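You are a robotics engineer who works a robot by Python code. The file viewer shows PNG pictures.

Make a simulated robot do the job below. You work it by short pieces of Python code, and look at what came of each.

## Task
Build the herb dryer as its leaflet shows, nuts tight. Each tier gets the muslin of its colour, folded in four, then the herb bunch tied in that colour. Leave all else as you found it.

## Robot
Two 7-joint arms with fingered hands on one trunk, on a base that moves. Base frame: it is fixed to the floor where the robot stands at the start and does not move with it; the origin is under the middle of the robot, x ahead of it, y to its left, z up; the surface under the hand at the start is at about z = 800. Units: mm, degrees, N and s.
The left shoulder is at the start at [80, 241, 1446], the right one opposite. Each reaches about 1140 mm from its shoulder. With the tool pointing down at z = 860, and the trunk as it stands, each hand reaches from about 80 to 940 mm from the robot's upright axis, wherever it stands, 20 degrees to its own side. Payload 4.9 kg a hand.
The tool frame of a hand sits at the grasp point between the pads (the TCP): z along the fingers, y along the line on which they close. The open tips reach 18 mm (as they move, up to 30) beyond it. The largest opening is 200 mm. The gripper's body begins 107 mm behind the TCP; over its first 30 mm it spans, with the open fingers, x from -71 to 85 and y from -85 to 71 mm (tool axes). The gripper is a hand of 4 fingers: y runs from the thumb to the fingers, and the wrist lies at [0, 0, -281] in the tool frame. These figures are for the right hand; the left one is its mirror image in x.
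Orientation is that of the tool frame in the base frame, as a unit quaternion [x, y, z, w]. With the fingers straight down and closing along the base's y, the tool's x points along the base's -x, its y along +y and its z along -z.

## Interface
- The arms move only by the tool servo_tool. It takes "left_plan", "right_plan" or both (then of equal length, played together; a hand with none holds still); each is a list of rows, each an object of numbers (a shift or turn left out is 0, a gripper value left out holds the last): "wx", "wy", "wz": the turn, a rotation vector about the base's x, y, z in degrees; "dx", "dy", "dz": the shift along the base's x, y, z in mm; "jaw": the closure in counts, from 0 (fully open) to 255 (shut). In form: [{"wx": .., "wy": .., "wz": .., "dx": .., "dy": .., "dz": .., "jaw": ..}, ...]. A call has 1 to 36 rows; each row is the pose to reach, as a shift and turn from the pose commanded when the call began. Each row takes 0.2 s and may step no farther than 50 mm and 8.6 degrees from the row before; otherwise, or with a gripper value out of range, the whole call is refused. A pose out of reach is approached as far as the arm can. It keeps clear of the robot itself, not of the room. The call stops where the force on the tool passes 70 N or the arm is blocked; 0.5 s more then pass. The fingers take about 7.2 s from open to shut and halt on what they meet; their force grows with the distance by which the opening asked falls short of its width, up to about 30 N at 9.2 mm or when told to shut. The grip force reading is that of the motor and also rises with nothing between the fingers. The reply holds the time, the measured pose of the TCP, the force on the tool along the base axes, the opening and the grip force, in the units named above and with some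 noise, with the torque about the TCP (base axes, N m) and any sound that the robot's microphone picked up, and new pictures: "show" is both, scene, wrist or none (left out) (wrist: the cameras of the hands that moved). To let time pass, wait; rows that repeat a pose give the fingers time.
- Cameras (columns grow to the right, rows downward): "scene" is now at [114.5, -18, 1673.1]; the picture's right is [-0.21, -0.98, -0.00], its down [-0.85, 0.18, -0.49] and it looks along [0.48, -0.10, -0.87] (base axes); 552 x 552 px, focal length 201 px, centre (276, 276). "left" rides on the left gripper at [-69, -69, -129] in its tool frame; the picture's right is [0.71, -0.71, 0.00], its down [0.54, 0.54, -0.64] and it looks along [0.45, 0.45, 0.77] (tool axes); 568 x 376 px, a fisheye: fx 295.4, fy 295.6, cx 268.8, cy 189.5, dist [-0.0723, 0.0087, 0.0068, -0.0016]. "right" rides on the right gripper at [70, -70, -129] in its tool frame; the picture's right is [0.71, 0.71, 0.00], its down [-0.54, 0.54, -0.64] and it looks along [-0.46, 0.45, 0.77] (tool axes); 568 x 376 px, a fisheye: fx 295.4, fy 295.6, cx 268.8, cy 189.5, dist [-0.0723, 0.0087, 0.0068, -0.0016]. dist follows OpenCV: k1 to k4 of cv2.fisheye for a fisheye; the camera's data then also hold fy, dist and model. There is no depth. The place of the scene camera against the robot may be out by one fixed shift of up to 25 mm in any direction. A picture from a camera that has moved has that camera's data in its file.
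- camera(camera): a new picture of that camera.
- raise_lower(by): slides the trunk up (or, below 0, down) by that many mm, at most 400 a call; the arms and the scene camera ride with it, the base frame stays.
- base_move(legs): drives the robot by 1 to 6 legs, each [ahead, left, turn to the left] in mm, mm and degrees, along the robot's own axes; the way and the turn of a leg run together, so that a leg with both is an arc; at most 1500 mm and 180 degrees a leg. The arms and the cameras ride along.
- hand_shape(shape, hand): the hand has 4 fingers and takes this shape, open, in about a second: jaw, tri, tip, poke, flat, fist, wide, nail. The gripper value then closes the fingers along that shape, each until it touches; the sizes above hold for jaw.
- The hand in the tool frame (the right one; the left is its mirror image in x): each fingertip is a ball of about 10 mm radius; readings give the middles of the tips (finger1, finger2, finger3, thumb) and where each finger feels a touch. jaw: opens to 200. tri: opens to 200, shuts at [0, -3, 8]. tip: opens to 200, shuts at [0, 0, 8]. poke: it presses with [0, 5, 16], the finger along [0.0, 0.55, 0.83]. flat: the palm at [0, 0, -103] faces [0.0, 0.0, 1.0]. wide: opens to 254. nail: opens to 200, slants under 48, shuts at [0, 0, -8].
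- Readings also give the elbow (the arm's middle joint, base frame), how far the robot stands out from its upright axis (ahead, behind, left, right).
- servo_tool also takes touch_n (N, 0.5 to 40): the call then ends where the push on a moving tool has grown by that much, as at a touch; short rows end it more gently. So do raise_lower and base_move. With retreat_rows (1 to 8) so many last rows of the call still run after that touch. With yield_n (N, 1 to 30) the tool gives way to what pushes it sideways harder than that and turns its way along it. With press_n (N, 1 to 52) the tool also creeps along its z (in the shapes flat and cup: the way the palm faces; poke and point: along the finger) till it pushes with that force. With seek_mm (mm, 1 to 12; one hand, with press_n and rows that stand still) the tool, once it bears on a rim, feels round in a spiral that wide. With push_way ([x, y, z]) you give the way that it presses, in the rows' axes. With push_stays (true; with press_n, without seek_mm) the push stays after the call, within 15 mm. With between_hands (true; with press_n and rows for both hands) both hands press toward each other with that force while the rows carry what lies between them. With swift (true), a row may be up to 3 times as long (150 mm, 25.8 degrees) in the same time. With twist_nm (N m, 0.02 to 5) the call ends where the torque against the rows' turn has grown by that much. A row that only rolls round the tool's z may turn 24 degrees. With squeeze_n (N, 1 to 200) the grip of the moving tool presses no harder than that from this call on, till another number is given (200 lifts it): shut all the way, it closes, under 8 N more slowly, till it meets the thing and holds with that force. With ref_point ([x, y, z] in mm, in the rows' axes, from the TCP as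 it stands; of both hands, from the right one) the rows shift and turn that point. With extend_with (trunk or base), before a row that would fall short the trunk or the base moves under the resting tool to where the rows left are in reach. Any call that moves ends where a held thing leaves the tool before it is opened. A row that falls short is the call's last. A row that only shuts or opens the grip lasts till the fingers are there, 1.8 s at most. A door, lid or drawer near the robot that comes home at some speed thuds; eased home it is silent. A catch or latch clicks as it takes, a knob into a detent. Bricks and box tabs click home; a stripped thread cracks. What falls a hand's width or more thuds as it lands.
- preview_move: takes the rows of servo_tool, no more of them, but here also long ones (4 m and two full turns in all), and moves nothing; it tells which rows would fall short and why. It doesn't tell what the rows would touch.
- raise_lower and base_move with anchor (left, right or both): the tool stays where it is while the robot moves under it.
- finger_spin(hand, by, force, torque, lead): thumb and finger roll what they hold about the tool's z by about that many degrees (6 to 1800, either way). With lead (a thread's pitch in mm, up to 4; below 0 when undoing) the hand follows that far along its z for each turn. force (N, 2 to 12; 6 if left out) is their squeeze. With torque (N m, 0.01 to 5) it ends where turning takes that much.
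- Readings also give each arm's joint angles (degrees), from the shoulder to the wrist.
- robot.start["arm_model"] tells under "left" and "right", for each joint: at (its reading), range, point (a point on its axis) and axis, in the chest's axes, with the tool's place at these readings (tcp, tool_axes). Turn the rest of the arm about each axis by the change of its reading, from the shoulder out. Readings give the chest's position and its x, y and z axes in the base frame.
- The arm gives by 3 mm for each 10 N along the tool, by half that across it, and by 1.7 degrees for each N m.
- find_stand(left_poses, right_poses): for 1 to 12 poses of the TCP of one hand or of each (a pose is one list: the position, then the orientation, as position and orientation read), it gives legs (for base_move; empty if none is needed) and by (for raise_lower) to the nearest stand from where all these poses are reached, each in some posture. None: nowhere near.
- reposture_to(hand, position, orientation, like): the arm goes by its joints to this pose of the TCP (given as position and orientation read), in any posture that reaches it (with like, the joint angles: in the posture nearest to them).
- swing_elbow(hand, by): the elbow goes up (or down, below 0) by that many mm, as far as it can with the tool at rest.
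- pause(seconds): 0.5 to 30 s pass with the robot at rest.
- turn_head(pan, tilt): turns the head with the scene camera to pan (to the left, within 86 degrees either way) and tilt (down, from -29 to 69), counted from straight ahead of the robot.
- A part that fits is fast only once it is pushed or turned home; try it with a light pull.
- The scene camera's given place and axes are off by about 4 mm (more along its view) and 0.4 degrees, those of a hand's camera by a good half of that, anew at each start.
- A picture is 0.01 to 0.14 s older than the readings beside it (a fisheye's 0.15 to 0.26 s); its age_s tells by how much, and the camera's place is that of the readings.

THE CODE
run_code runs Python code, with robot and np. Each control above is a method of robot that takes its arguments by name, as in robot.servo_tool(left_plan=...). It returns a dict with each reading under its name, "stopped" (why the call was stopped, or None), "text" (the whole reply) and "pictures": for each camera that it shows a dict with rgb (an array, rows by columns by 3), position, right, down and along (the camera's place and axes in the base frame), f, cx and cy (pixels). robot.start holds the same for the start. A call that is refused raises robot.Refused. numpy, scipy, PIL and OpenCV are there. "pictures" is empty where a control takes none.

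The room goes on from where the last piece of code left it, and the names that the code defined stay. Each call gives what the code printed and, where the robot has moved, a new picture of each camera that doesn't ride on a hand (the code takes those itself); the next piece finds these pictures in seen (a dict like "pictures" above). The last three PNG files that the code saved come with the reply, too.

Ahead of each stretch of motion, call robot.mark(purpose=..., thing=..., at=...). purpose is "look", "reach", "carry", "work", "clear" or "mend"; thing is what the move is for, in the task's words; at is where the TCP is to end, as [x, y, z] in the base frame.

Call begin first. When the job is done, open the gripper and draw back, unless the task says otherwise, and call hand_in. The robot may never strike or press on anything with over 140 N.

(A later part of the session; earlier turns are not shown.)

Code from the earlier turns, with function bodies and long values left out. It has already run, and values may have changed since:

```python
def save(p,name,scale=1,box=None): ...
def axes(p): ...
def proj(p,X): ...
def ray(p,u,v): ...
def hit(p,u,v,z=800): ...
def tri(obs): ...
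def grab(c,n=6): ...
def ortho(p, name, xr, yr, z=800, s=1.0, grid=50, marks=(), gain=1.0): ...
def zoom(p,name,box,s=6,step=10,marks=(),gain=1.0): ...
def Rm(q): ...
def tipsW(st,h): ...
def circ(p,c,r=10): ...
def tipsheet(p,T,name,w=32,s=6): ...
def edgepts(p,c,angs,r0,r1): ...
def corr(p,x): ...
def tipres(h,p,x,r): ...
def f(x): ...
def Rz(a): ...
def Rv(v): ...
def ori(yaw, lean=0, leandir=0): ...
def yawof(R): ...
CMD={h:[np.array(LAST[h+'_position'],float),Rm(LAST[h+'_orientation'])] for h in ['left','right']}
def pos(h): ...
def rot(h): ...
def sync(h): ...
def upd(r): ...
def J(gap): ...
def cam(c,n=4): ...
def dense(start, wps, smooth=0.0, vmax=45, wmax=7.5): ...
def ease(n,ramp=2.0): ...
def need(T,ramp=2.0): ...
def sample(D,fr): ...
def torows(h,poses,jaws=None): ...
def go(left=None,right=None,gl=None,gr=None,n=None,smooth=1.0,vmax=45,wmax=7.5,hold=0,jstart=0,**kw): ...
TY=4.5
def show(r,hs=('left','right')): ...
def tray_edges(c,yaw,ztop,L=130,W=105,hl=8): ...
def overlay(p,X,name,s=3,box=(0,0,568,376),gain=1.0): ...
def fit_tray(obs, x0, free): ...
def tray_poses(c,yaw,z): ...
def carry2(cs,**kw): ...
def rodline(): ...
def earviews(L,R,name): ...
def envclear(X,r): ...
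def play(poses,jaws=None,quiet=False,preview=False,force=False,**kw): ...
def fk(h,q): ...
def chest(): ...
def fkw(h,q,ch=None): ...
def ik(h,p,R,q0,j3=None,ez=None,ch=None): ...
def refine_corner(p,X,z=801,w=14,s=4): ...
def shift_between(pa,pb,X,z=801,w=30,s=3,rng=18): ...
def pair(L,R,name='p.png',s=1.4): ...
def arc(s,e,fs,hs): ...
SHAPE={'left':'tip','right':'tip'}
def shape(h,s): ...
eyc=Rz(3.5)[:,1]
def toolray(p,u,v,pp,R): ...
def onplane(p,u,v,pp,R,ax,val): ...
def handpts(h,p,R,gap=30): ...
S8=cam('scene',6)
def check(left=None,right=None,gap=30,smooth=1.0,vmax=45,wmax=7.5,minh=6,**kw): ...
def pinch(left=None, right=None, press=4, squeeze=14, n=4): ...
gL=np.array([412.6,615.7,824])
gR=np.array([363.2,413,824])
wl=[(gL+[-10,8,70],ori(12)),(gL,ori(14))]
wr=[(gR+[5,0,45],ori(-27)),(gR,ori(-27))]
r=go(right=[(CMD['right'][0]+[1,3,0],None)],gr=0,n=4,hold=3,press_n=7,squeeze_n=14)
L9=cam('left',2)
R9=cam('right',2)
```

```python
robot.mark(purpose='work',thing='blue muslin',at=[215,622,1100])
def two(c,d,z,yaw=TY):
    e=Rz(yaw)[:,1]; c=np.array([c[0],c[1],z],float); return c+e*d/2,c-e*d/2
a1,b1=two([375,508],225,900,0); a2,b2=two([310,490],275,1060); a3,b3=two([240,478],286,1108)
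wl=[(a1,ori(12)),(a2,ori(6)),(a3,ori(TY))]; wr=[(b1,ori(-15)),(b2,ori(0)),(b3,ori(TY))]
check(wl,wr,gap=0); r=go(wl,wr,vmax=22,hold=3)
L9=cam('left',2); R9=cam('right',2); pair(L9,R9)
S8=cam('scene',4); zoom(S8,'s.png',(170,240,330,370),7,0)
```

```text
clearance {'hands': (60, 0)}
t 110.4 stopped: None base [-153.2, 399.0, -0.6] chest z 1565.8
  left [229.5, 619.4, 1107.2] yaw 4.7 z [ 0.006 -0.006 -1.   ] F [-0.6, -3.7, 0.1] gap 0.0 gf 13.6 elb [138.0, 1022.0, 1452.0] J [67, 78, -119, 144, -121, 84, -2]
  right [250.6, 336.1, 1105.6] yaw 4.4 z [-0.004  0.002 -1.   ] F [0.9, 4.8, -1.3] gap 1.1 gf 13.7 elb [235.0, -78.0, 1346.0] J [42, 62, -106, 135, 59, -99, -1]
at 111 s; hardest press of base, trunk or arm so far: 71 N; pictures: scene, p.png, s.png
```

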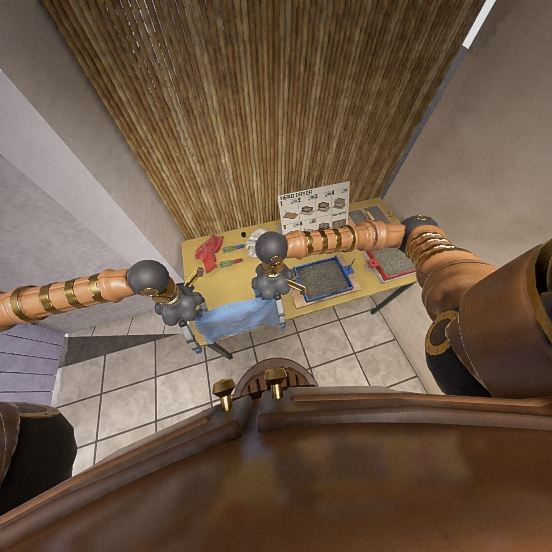

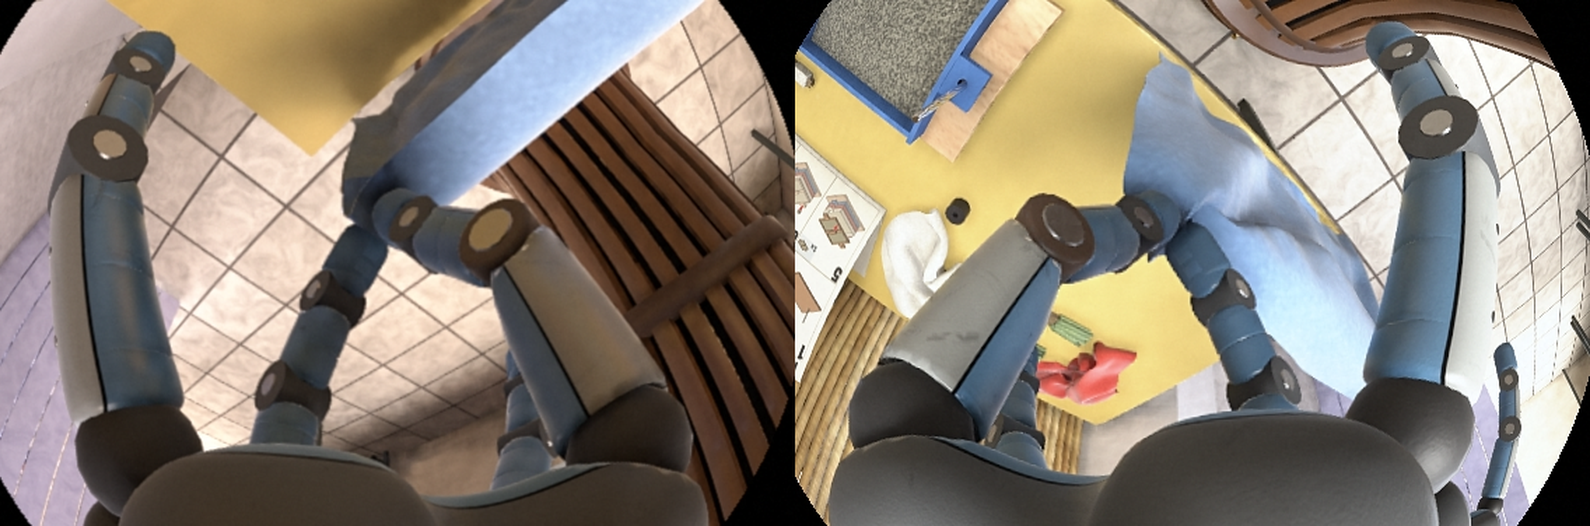

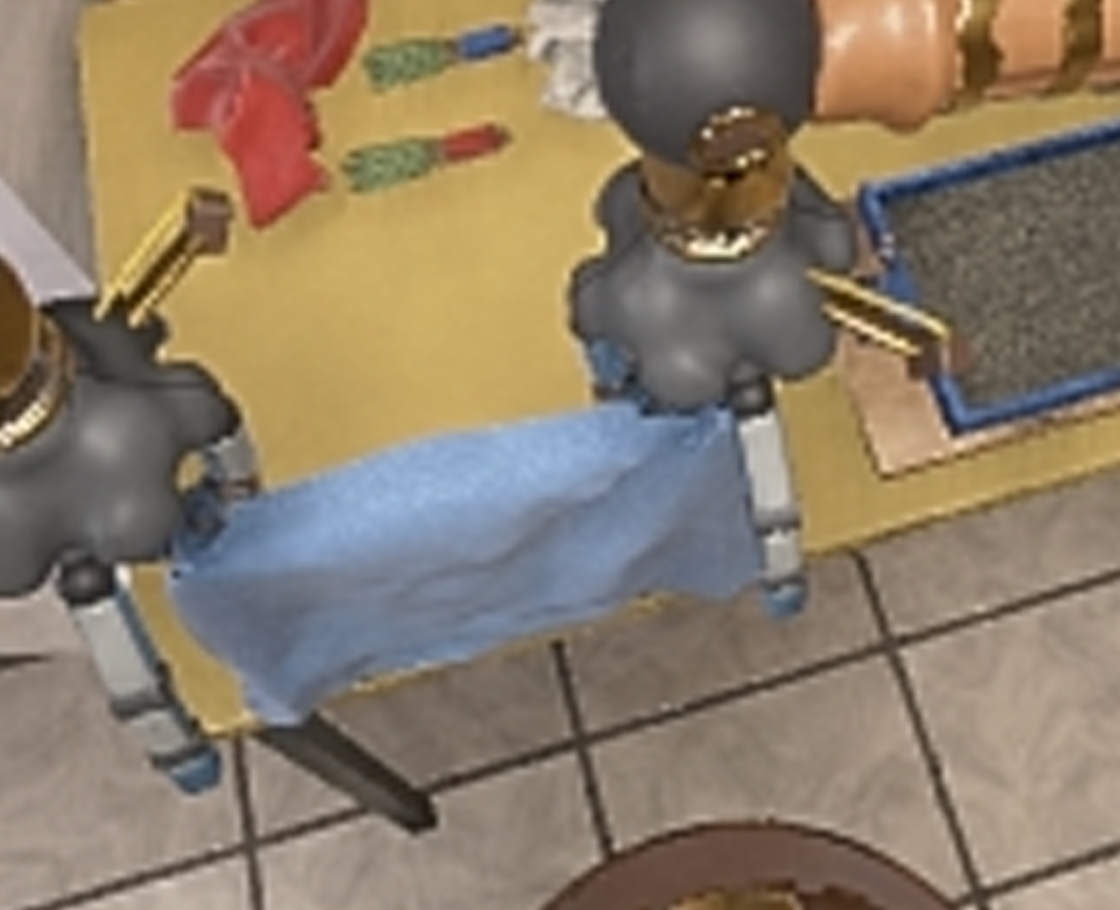

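```python
robot.mark(purpose='work',thing='blue muslin',at=[516,630,824])
a1,b1=two([262,479],285,1075); a2,b2=two([490,487],284,862); a3,b3=two([527,489],284,825)
wl=[(a1,None),(a2,ori(TY+8)),(a3,ori(TY+15))]; wr=[(b1,None),(b2,ori(TY-10)),(b3,ori(TY-19))]
check(wl,wr,gap=0); r=go(wl,wr,vmax=22,hold=1)
L9=cam('left',2); R9=cam('right',2); pair(L9,R9)
S8=cam('scene',4); ortho(S8,'o.png',(180,620),(240,760),801,2.5,50)
```

```text
clearance {'hands': (135, 0)}
t 115.7 stopped: None base [-153.2, 399.0, -0.6] chest z 1566.0
  left [515.9, 628.5, 824.4] yaw 19.5 z [ 0.001 -0.006 -1.   ] F [-1.3, -0.8, 0.9] gap 0.0 gf 14.3 elb [235.0, 858.0, 1319.0] J [42, 58, -113, 73, -117, 62, -25]
  right [537.7, 348.4, 822.3] yaw -14.4 z [-0.006  0.001 -1.   ] F [1.4, 3.9, -1.0] gap 1.1 gf 14.0 elb [267.0, 85.0, 1286.1] J [18, 52, -96, 60, 58, -67, -26]
at 116 s; hardest press of base, trunk or arm so far: 71 N; pictures: scene, p.png, o.png
```

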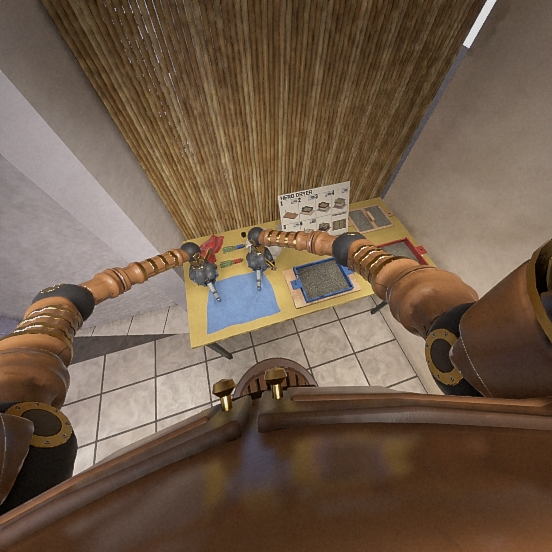

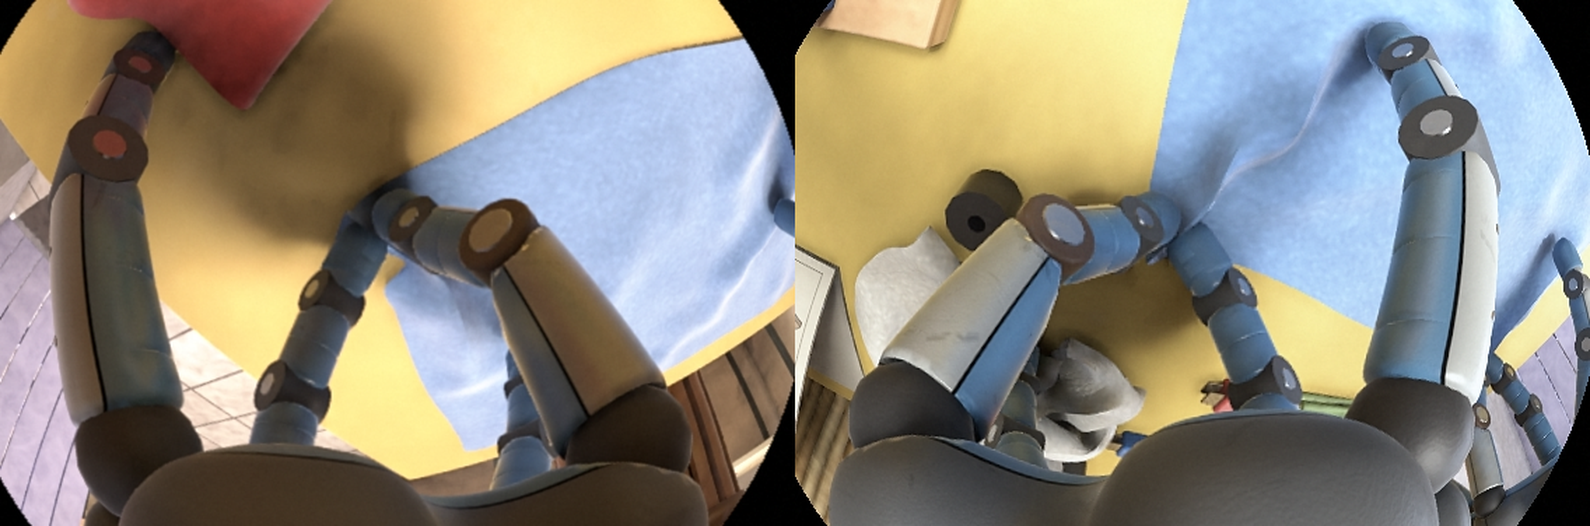

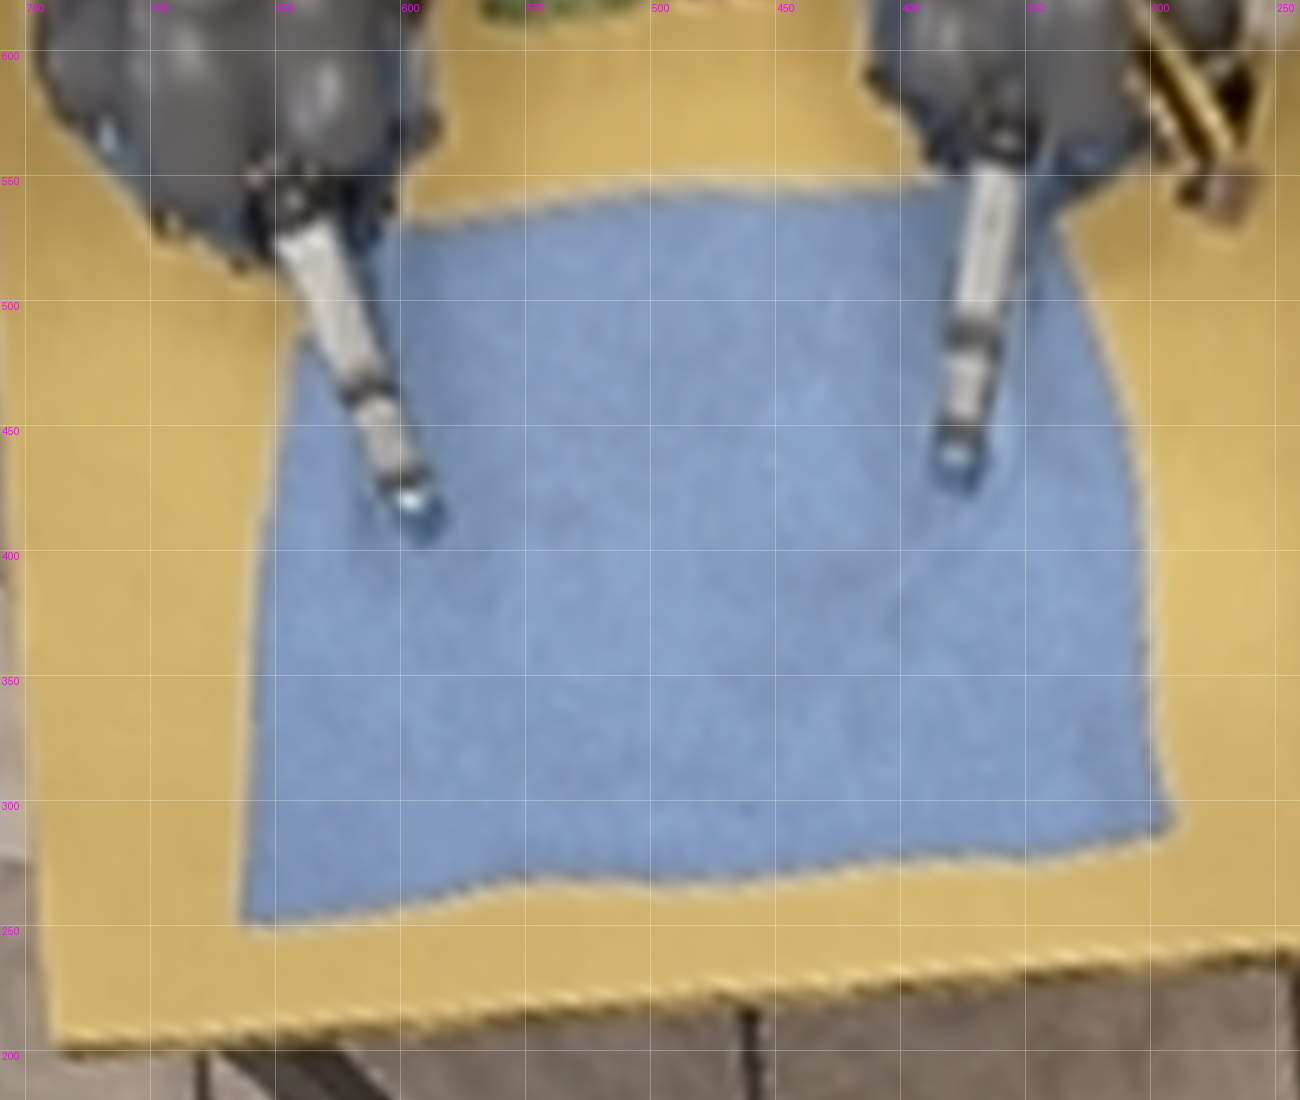

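```python
a=CMD['left'][0]+[-1,17,-4]; b=CMD['right'][0]+[1,-17,-4]
go([(CMD['left'][0]-[0,0,4],None)],[(CMD['right'][0]-[0,0,4],None)],n=2,press_n=3,quiet=True)
r=go([(np.r_[a[:2],CMD['left'][0][2]],None)],[(np.r_[b[:2],CMD['right'][0][2]],None)],gl=40,gr=40,n=4,hold=1,press_n=3)
pl,pr=CMD['left'][0].copy(),CMD['right'][0].copy()
robot.mark(purpose='reach',thing='blue muslin',at=[282,478,823])
wl=[(pl+[0,0,60],None),([330,610,930],ori(12))]
wr=[(pr+[0,0,60],None),([535,400,930],ori(8))]
check(wl,wr); go(wl,wr,hold=1,gl=34,gr=34,jstart=3)
L9=cam('left',3); R9=cam('right',3); pair(L9,R9)
S8=cam('scene',6); ortho(S8,'o.png',(180,620),(240,760),801,2.5,50)
```

```text
t 118.0 stopped: None base [-153.2, 399.0, -0.6] chest z 1565.9
  left [515.9, 647.0, 820.4] yaw 19.3 z [ 0.005 -0.007 -1.   ] F [-0.6, -2.3, 2.6] gap 41.6 gf 0.0 elb [229.0, 866.0, 1319.0] J [43, 59, -114, 73, -117, 61, -27]
  right [538.2, 330.9, 816.2] yaw -14.2 z [-0.006  0.001 -1.   ] F [0.8, 3.5, -0.9] gap 41.9 gf 12.8 elb [261.0, 75.0, 1282.0] J [20, 51, -96, 60, 57, -67, -27]
   > left_touch: [-, -, -, [0.3, -34.7, 19.5]]
clearance {'hands': (103, 38)}
t 120.3 stopped: None base [-153.2, 399.0, -0.6] chest z 1565.4
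  left [329.5, 612.1, 928.6] yaw 12.2 z [ 0.  0. -1.] F [-1.7, 0.9, -0.8] gap 34.5 gf 0.1 elb [167.0, 964.0, 1363.0] J [59, 66, -125, 115, -129, 72, -7]
  right [536.3, 398.5, 929.9] yaw 7.6 z [ 0.004  0.002 -1.   ] F [2.8, -0.1, -1.3] gap 32.7 gf 0.1 elb [297.0, 74.0, 1331.0] J [18, 59, -96, 73, 61, -76, -38]
at 120 s; hardest press of base, trunk or arm so far: 71 N; pictures: scene, p.png, o.png
```

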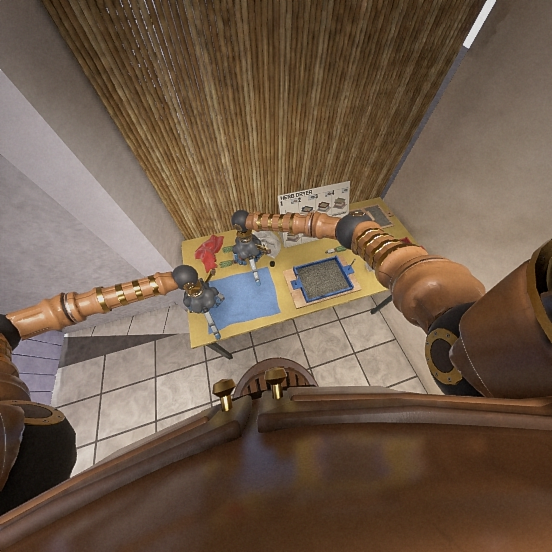

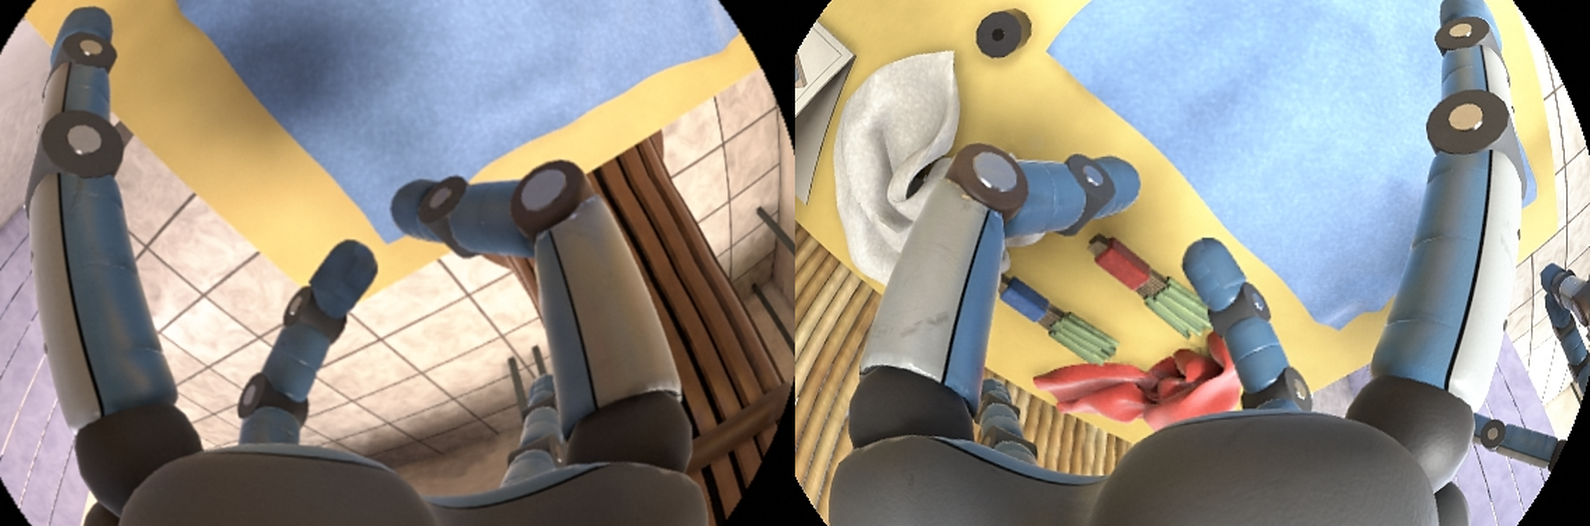

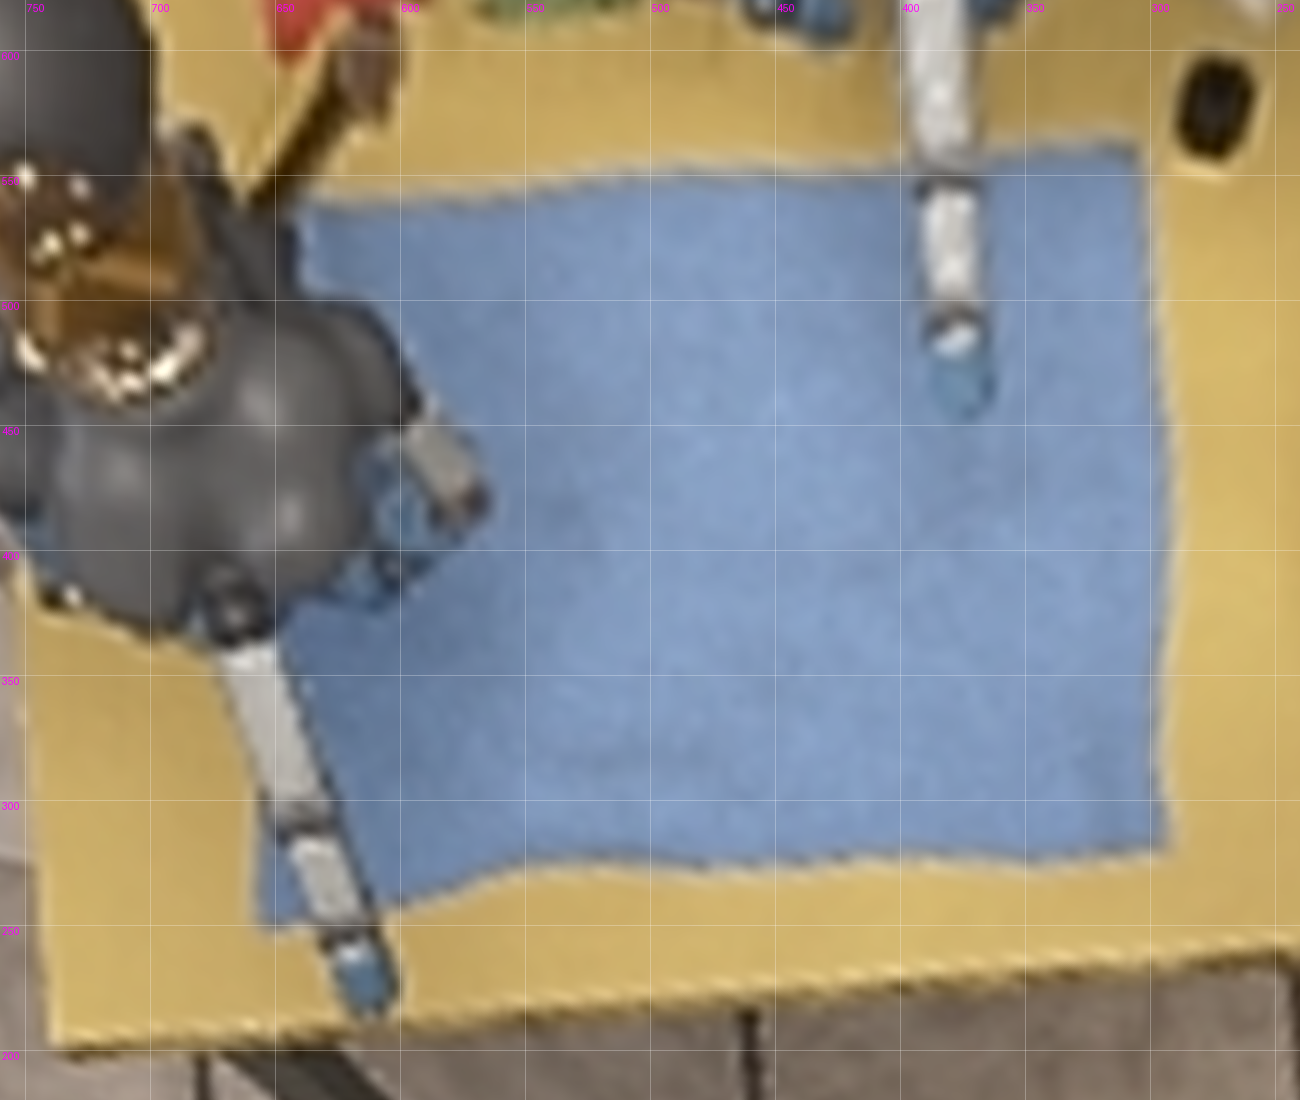

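```python
ortho(R9,'r.png',(230,620),(260,720),801,3,20)
ortho(L9,'l.png',(200,590),(260,720),801,3,20)
```

```text
at 120 s; hardest press of base, trunk or arm so far: 71 N; pictures: r.png, l.png
```

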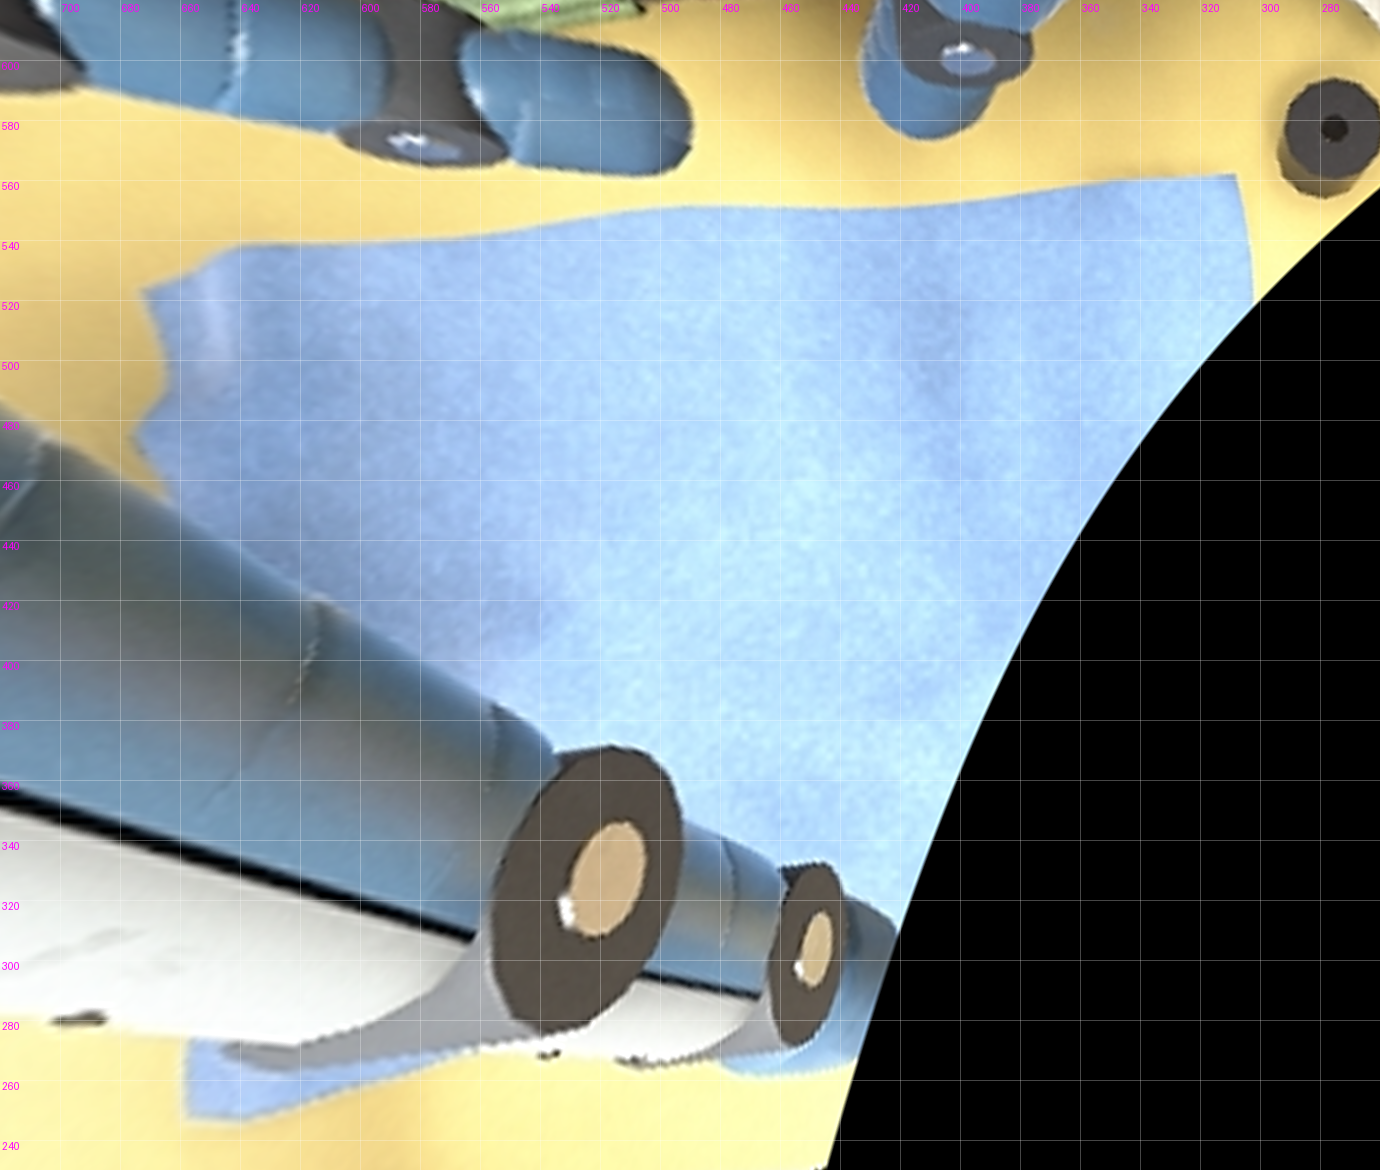

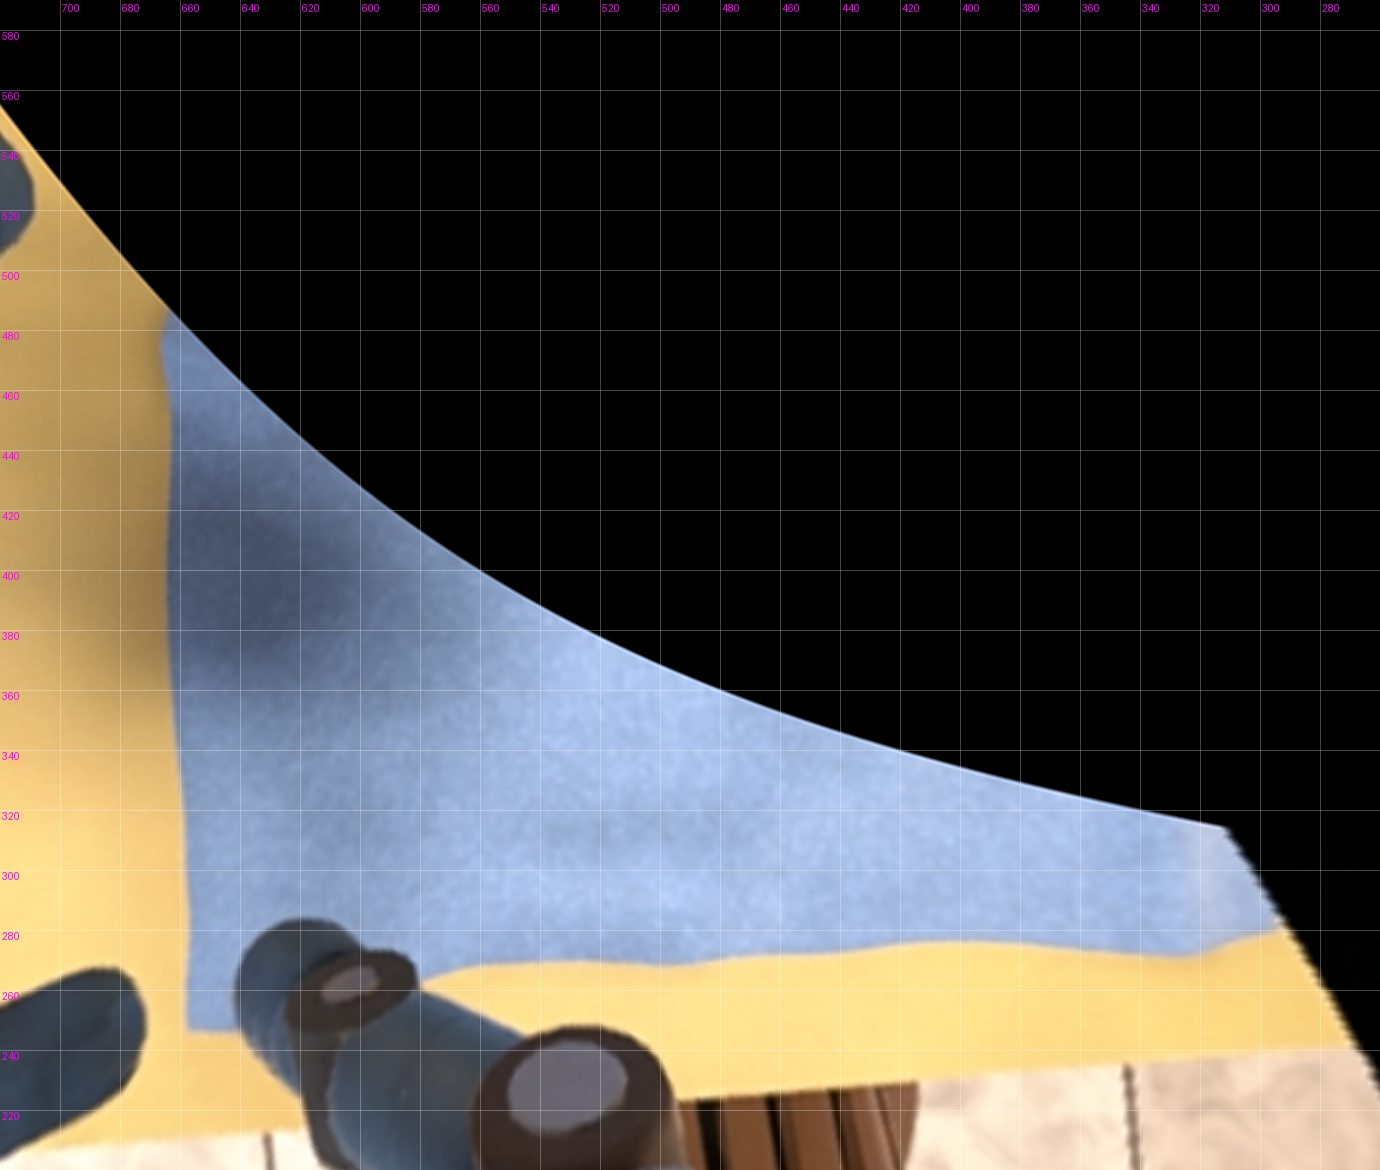

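```python
gL=np.array([287,476.5,824]); gR=np.array([536.5,491,824])
wl=[([290,520,890],ori(-10)),(gL+[0,0,35],ori(-10)),(gL,ori(-10))]; wr=[([538,470,905],ori(-10)),(gR+[0,0,35],ori(-10)),(gR,ori(-10))]
check(wl,wr,gap=34)
go(wl,wr,vmax=30,quiet=True)
robot.mark(purpose='work',thing='blue muslin',at=[287,476,820])
r=pinch([1,0,0],[-1,0,0],press=6,squeeze=11)
print(r['left_fingertips'],r['right_fingertips'])
L9=cam('left',2); R9=cam('right',2); pair(L9,R9)
```

```text
clearance {'hands': (-17, 27)}
Traceback (most recent call last):
  File "code49", line 4, in <module>
    check(wl,wr,gap=34)
    ~~~~~^^^^^^^^^^^^^^
  File "code43", line 15, in check
    if best['hands'][0]<minh: raise RuntimeError('hands too close')
                              ^^^^^^^^^^^^^^^^^^^^^^^^^^^^^^^^^^^^^
RuntimeError: hands too close
at 120 s; hardest press of base, trunk or arm so far: 71 N; pictures: none, as the robot has not moved
```

```python
wl=[([250,570,915],ori(-4)),([245,478,880],ori(-11)),(gL+[-8,0,25],ori(-11)),(gL,ori(-11))]; wr=[([572,430,925],ori(0)),([575,491,890],ori(-11)),(gR+[8,0,25],ori(-11)),(gR,ori(-11))]
check(wl,wr,gap=34,smooth=0.7,vmax=30)
go(wl,wr,vmax=30,smooth=0.7,quiet=True)
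robot.mark(purpose='work',thing='blue muslin',at=[287,476,820])
r=pinch([1,0,0],[-1,0,0],press=6,squeeze=11)
print(r['left_fingertips'],r['right_fingertips'])
L9=cam('left',2); R9=cam('right',2); pair(L9,R9)
```

```text
clearance {'hands': (17, 22)}
t 127.9 stopped: None base [-153.2, 399.0, -0.6] chest z 1565.7
  left [286.8, 478.7, 822.3] yaw -10.7 z [ 0.     0.004 -1.   ] F [-0.6, 0.7, 6.7] gap 0.0 gf 10.5 elb [219.0, 843.0, 1289.0] J [41, 55, -129, 102, -137, 68, -16]
  right [537.4, 489.4, 820.9] yaw -11.3 z [ 0.004 -0.002 -1.   ] F [0.6, 0.0, 4.4] gap 0.0 gf 10.9 elb [279.0, 224.0, 1298.0] J [-4, 53, -88, 42, 62, -64, -26]
   > left_touch: [-, [-0.6, 9.9, 22.0], -, -]
   > right_touch: [-, -, -, [2.9, -10.4, 21.4]]
[[-115.0, -0.3, 6.7], [0.0, 10.4, 11.7], [115.6, 1.1, 5.5], [-0.3, -7.6, 10.9]] [[116.6, -0.4, 5.7], [-0.1, 11.4, 9.0], [-116.6, 0.1, 6.2], [-0.1, -8.1, 10.5]]
at 128 s; hardest press of base, trunk or arm so far: 71 N; pictures: scene, p.png
```

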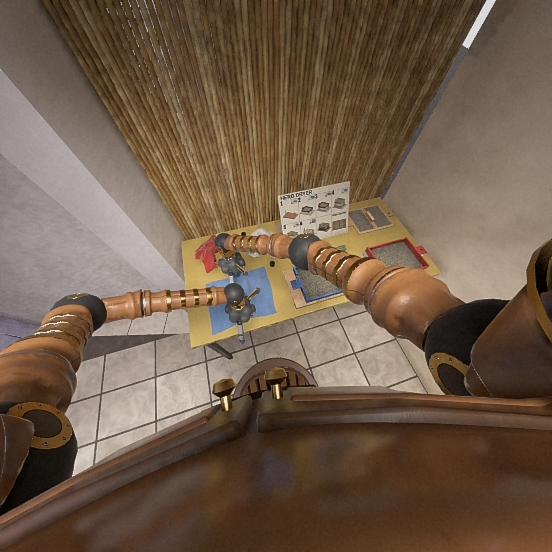

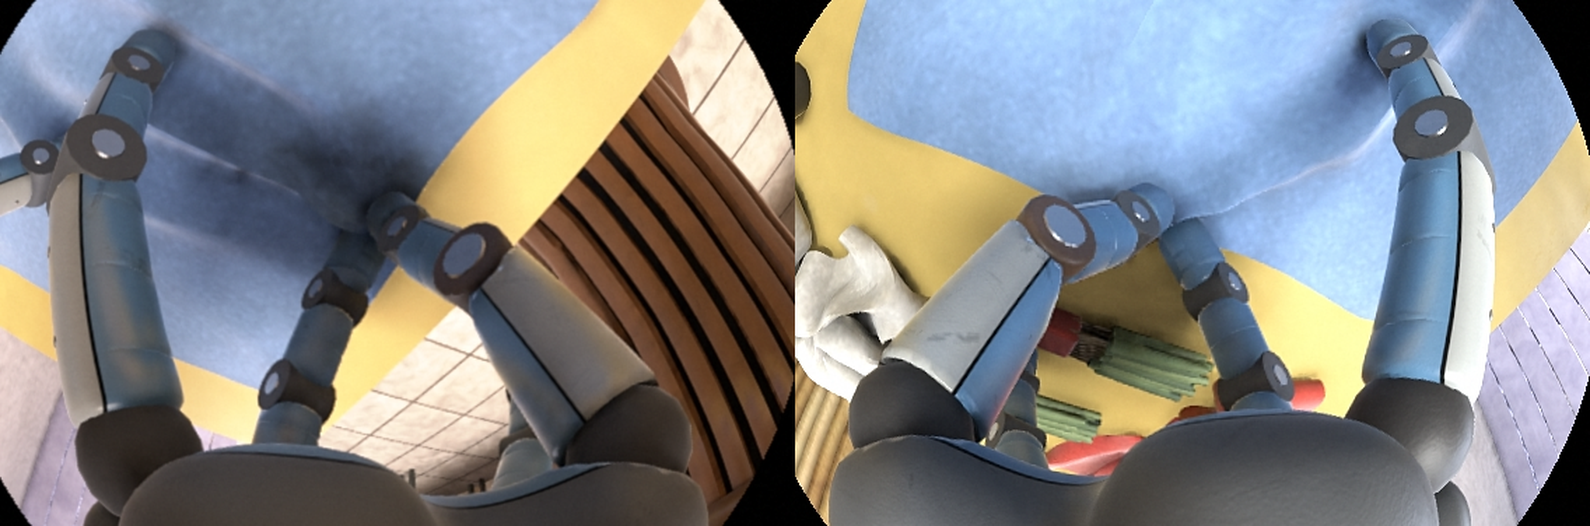

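```python
def handpts(h,p,R,gap=30):
    m=1 if h=='right' else -1; g=gap/2+10
    ch=lambda a,b,ra,rb,n=5:[(*(np.array(a)+(np.array(b)-np.array(a))*t),ra+(rb-ra)*t) for t in np.linspace(0,1,n)]
    k=52+0.2*gap; j=32+0.37*gap
    pin=[(50,-108,18),(k,-46-0.05*gap,12),(j,-15-0.025*gap,11),(g,8,10.5)]
    spare=[(50,-108,18),(108,-68,12),(131,-37,11),(145,-12,10.5)]
    spare2=[(50,-108,18),(95,-57,12),(109,-21,11),(115,6,10.5)]
    A=[]
    for s in (1,-1):
        for a,b in zip(pin[:-1],pin[1:]): A+=ch((0,s*a[0],a[1]),(0,s*b[0],b[1]),a[2],b[2])
        for F in ([pin] if SHAPE[h]=='jaw' else [spare2] if gap<15 else [spare]):
            for a,b in zip(F[:-1],F[1:]): A+=ch((s*a[0],0,a[1]),(s*b[0],0,b[1]),a[2],b[2])
    A+=[(45*np.cos(t),45*np.sin(t),-133,28) for t in np.arange(8)*np.pi/4]
    A+=[(0,0,-160,55),(0,0,-205,45),(0,0,-281,52)]+ch((m*73,-73,-135),(m*30,-30,-215),20,15)
    A=np.array(A,float); return A[:,:3]@R.T+p,A[:,3]
sL,sR=CMD['left'][0].copy(),CMD['right'][0].copy(); sL[2]=sR[2]=822
r=go([(sL+[1,3,45],None)],[(sR+[-1,3,45],None)],vmax=12,hold=1)
print(r['left_fingertips'],r['right_fingertips'])
L9=cam('left',2); R9=cam('right',2); pair(L9,R9)
```

```text
t 129.7 stopped: None base [-153.2, 399.0, -0.6] chest z 1565.7
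  left [288.5, 482.1, 864.8] yaw -10.7 z [ 0.     0.004 -1.   ] F [-1.4, 0.9, -0.7] gap 0.0 gf 10.7 elb [228.0, 858.0, 1310.0] J [42, 58, -128, 108, -135, 71, -14]
  right [535.3, 491.4, 865.0] yaw -11.3 z [ 0.004 -0.004 -1.   ] F [0.9, 1.3, -1.2] gap 0.0 gf 11.1 elb [290.0, 192.0, 1308.0] J [1, 55, -89, 53, 60, -70, -22]
[[-115.0, -0.3, 6.7], [0.5, 10.1, 10.6], [115.1, 0.7, 6.1], [-0.3, -7.6, 10.9]] [[116.6, -0.4, 5.7], [-0.1, 11.4, 9.0], [-114.0, -0.2, 7.5], [-0.1, -8.1, 10.5]]
at 130 s; hardest press of base, trunk or arm so far: 71 N; pictures: scene, p.png
```

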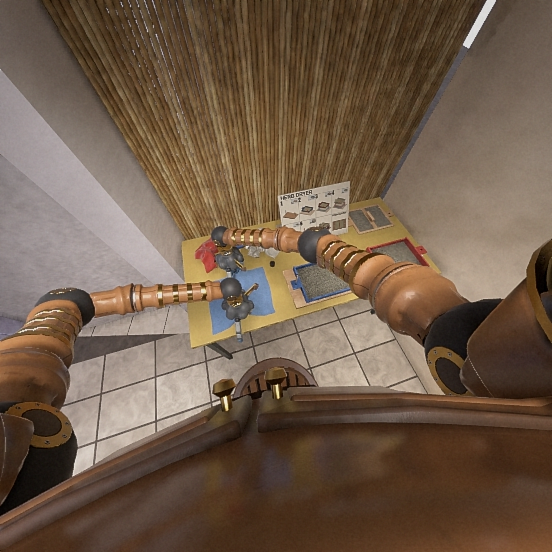

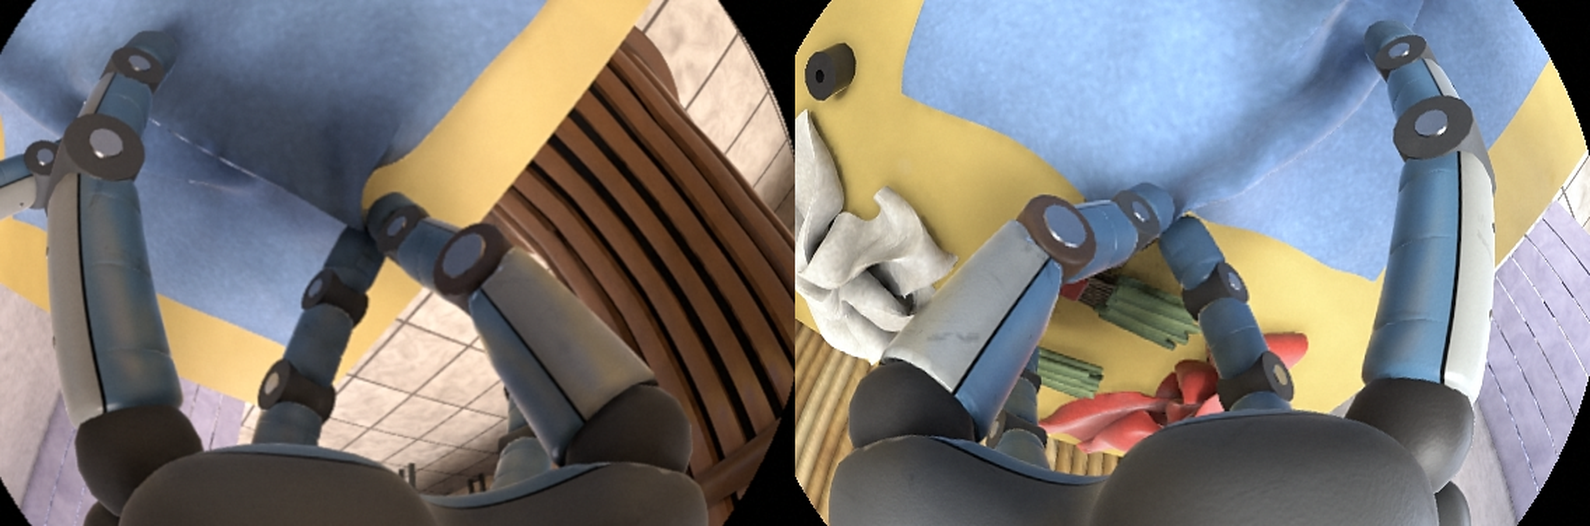

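```python
path=[[25,130],[65,192]]
r=go([(sL+[1,0,0]+eyc*a+[0,0,b],None) for a,b in path],[(sR+[-1,0,0]+eyc*a+[0,0,b],None) for a,b in path],vmax=18,hold=3)
L9=cam('left',2); R9=cam('right',2); pair(L9,R9)
S8=cam('scene',4); zoom(S8,'s.png',(170,220,330,350),7,0)
```

```text
t 132.5 stopped: None base [-153.2, 399.0, -0.6] chest z 1565.2
  left [285.0, 543.9, 1011.8] yaw -10.7 z [ 0.     0.004 -1.   ] F [-1.1, 1.6, -0.3] gap 0.0 gf 10.8 elb [220.0, 939.0, 1398.0] J [51, 71, -122, 128, -126, 79, -14]
  right [531.1, 553.4, 1011.7] yaw -11.3 z [ 0.004 -0.004 -1.   ] F [1.7, 0.7, -0.7] gap 0.0 gf 11.1 elb [325.0, 196.0, 1366.0] J [0, 63, -86, 66, 63, -83, -13]
at 133 s; hardest press of base, trunk or arm so far: 71 N; pictures: scene, p.png, s.png
```

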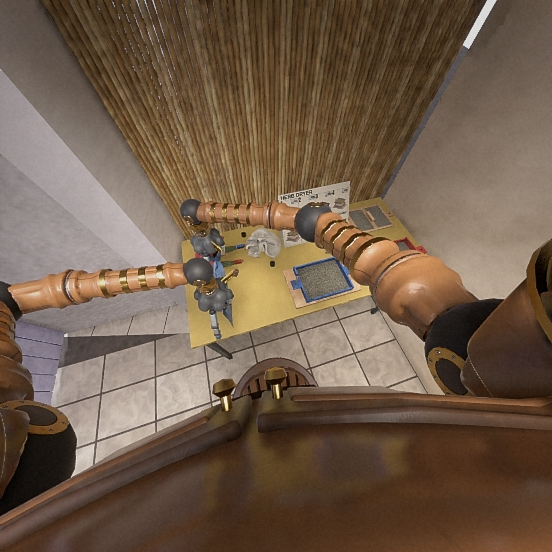

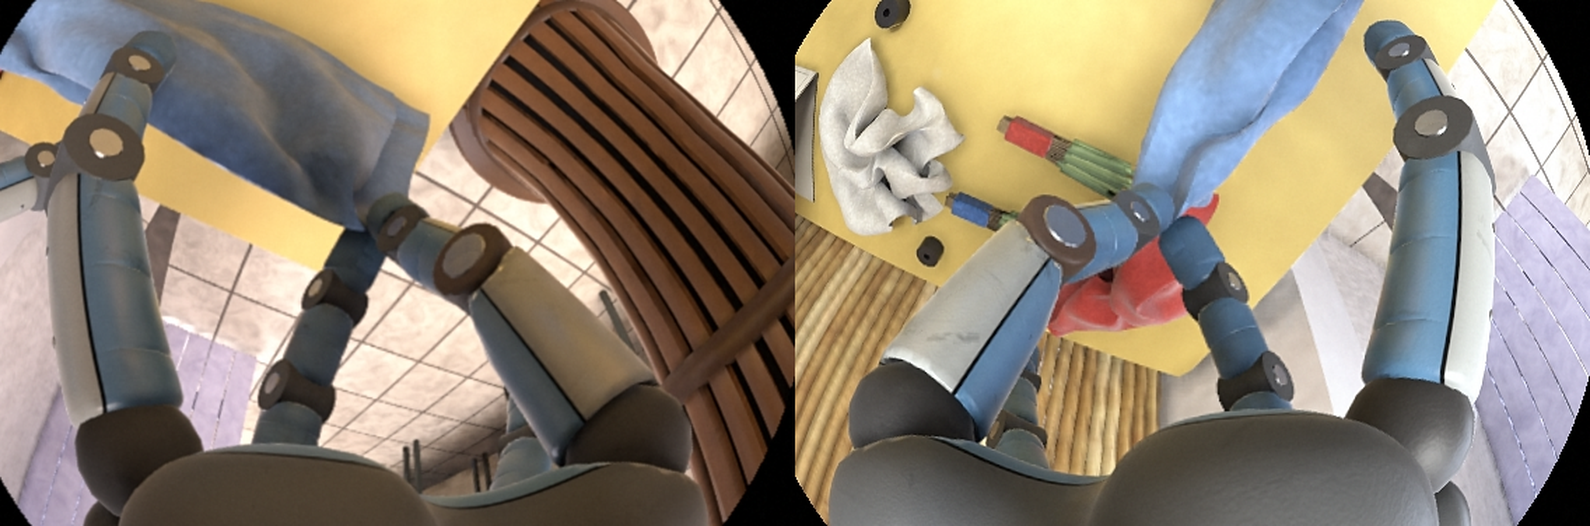

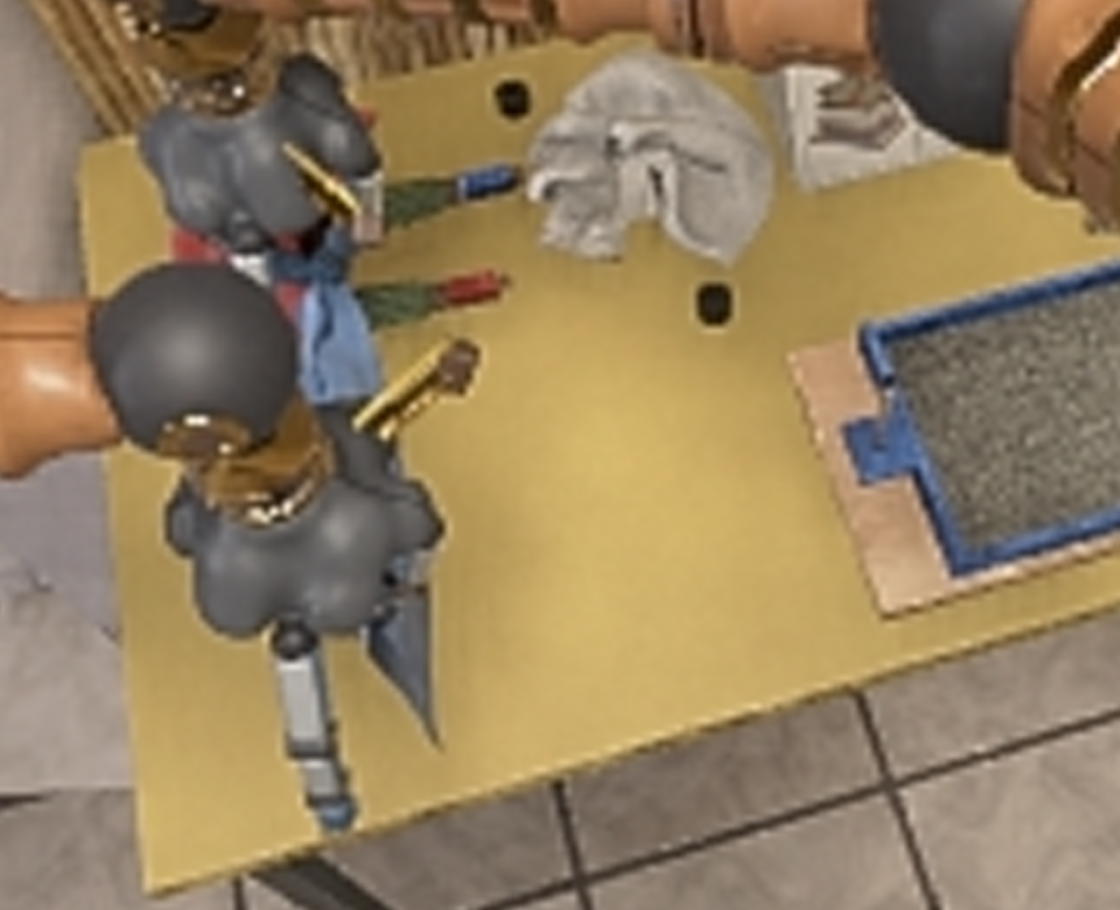

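```python
def leanx(R,a): return R@Rv([a,0,0])
cL,cR=CMD['left'][0].copy(),CMD['right'][0].copy(); RL,RR=CMD['left'][1],CMD['right'][1]
print(leanx(RL,-18)[:,2],leanx(RL,18)[:,2])
sg=-1 if leanx(RL,-18)[1,2]>0 else 1
path=[(55,982,2),(170,872,13),(208,831,18)]
wl=[(np.r_[(cL-eyc*a)[:2],z],leanx(RL,sg*l)) for a,z,l in path]; wr=[(np.r_[(cR-eyc*a)[:2],z],leanx(RR,sg*l)) for a,z,l in path]
check(wl,wr,gap=0)
r=go(wl,wr,vmax=16,hold=1)
L9=cam('left',2); R9=cam('right',2); pair(L9,R9)
S8=cam('scene',4); ortho(S8,'o.png',(180,620),(240,760),801,2.5,50)
```

```text
[ 0.05756254  0.3074592  -0.94981861] [-0.05685542 -0.29988625 -0.95227921]
clearance {'hands': (36, 40), 'Lrodl': (31, 40)}
t 139.6 stopped: None base [-153.2, 399.0, -0.6] chest z 1565.0
  left [297.5, 336.1, 828.9] yaw -10.9 z [ 0.061  0.304 -0.951] F [-1.8, 1.4, 0.0] gap 0.0 gf 10.8 elb [273.0, 626.0, 1277.0] J [4, 52, -113, 83, -131, 86, -6]
  right [544.3, 345.5, 828.6] yaw -11.5 z [ 0.064  0.301 -0.951] F [-0.1, 0.9, -0.3] gap 0.0 gf 10.7 elb [221.0, 23.0, 1257.0] J [31, 47, -94, 66, 62, -57, -41]
at 140 s; hardest press of base, trunk or arm so far: 71 N; pictures: scene, p.png, o.png
```

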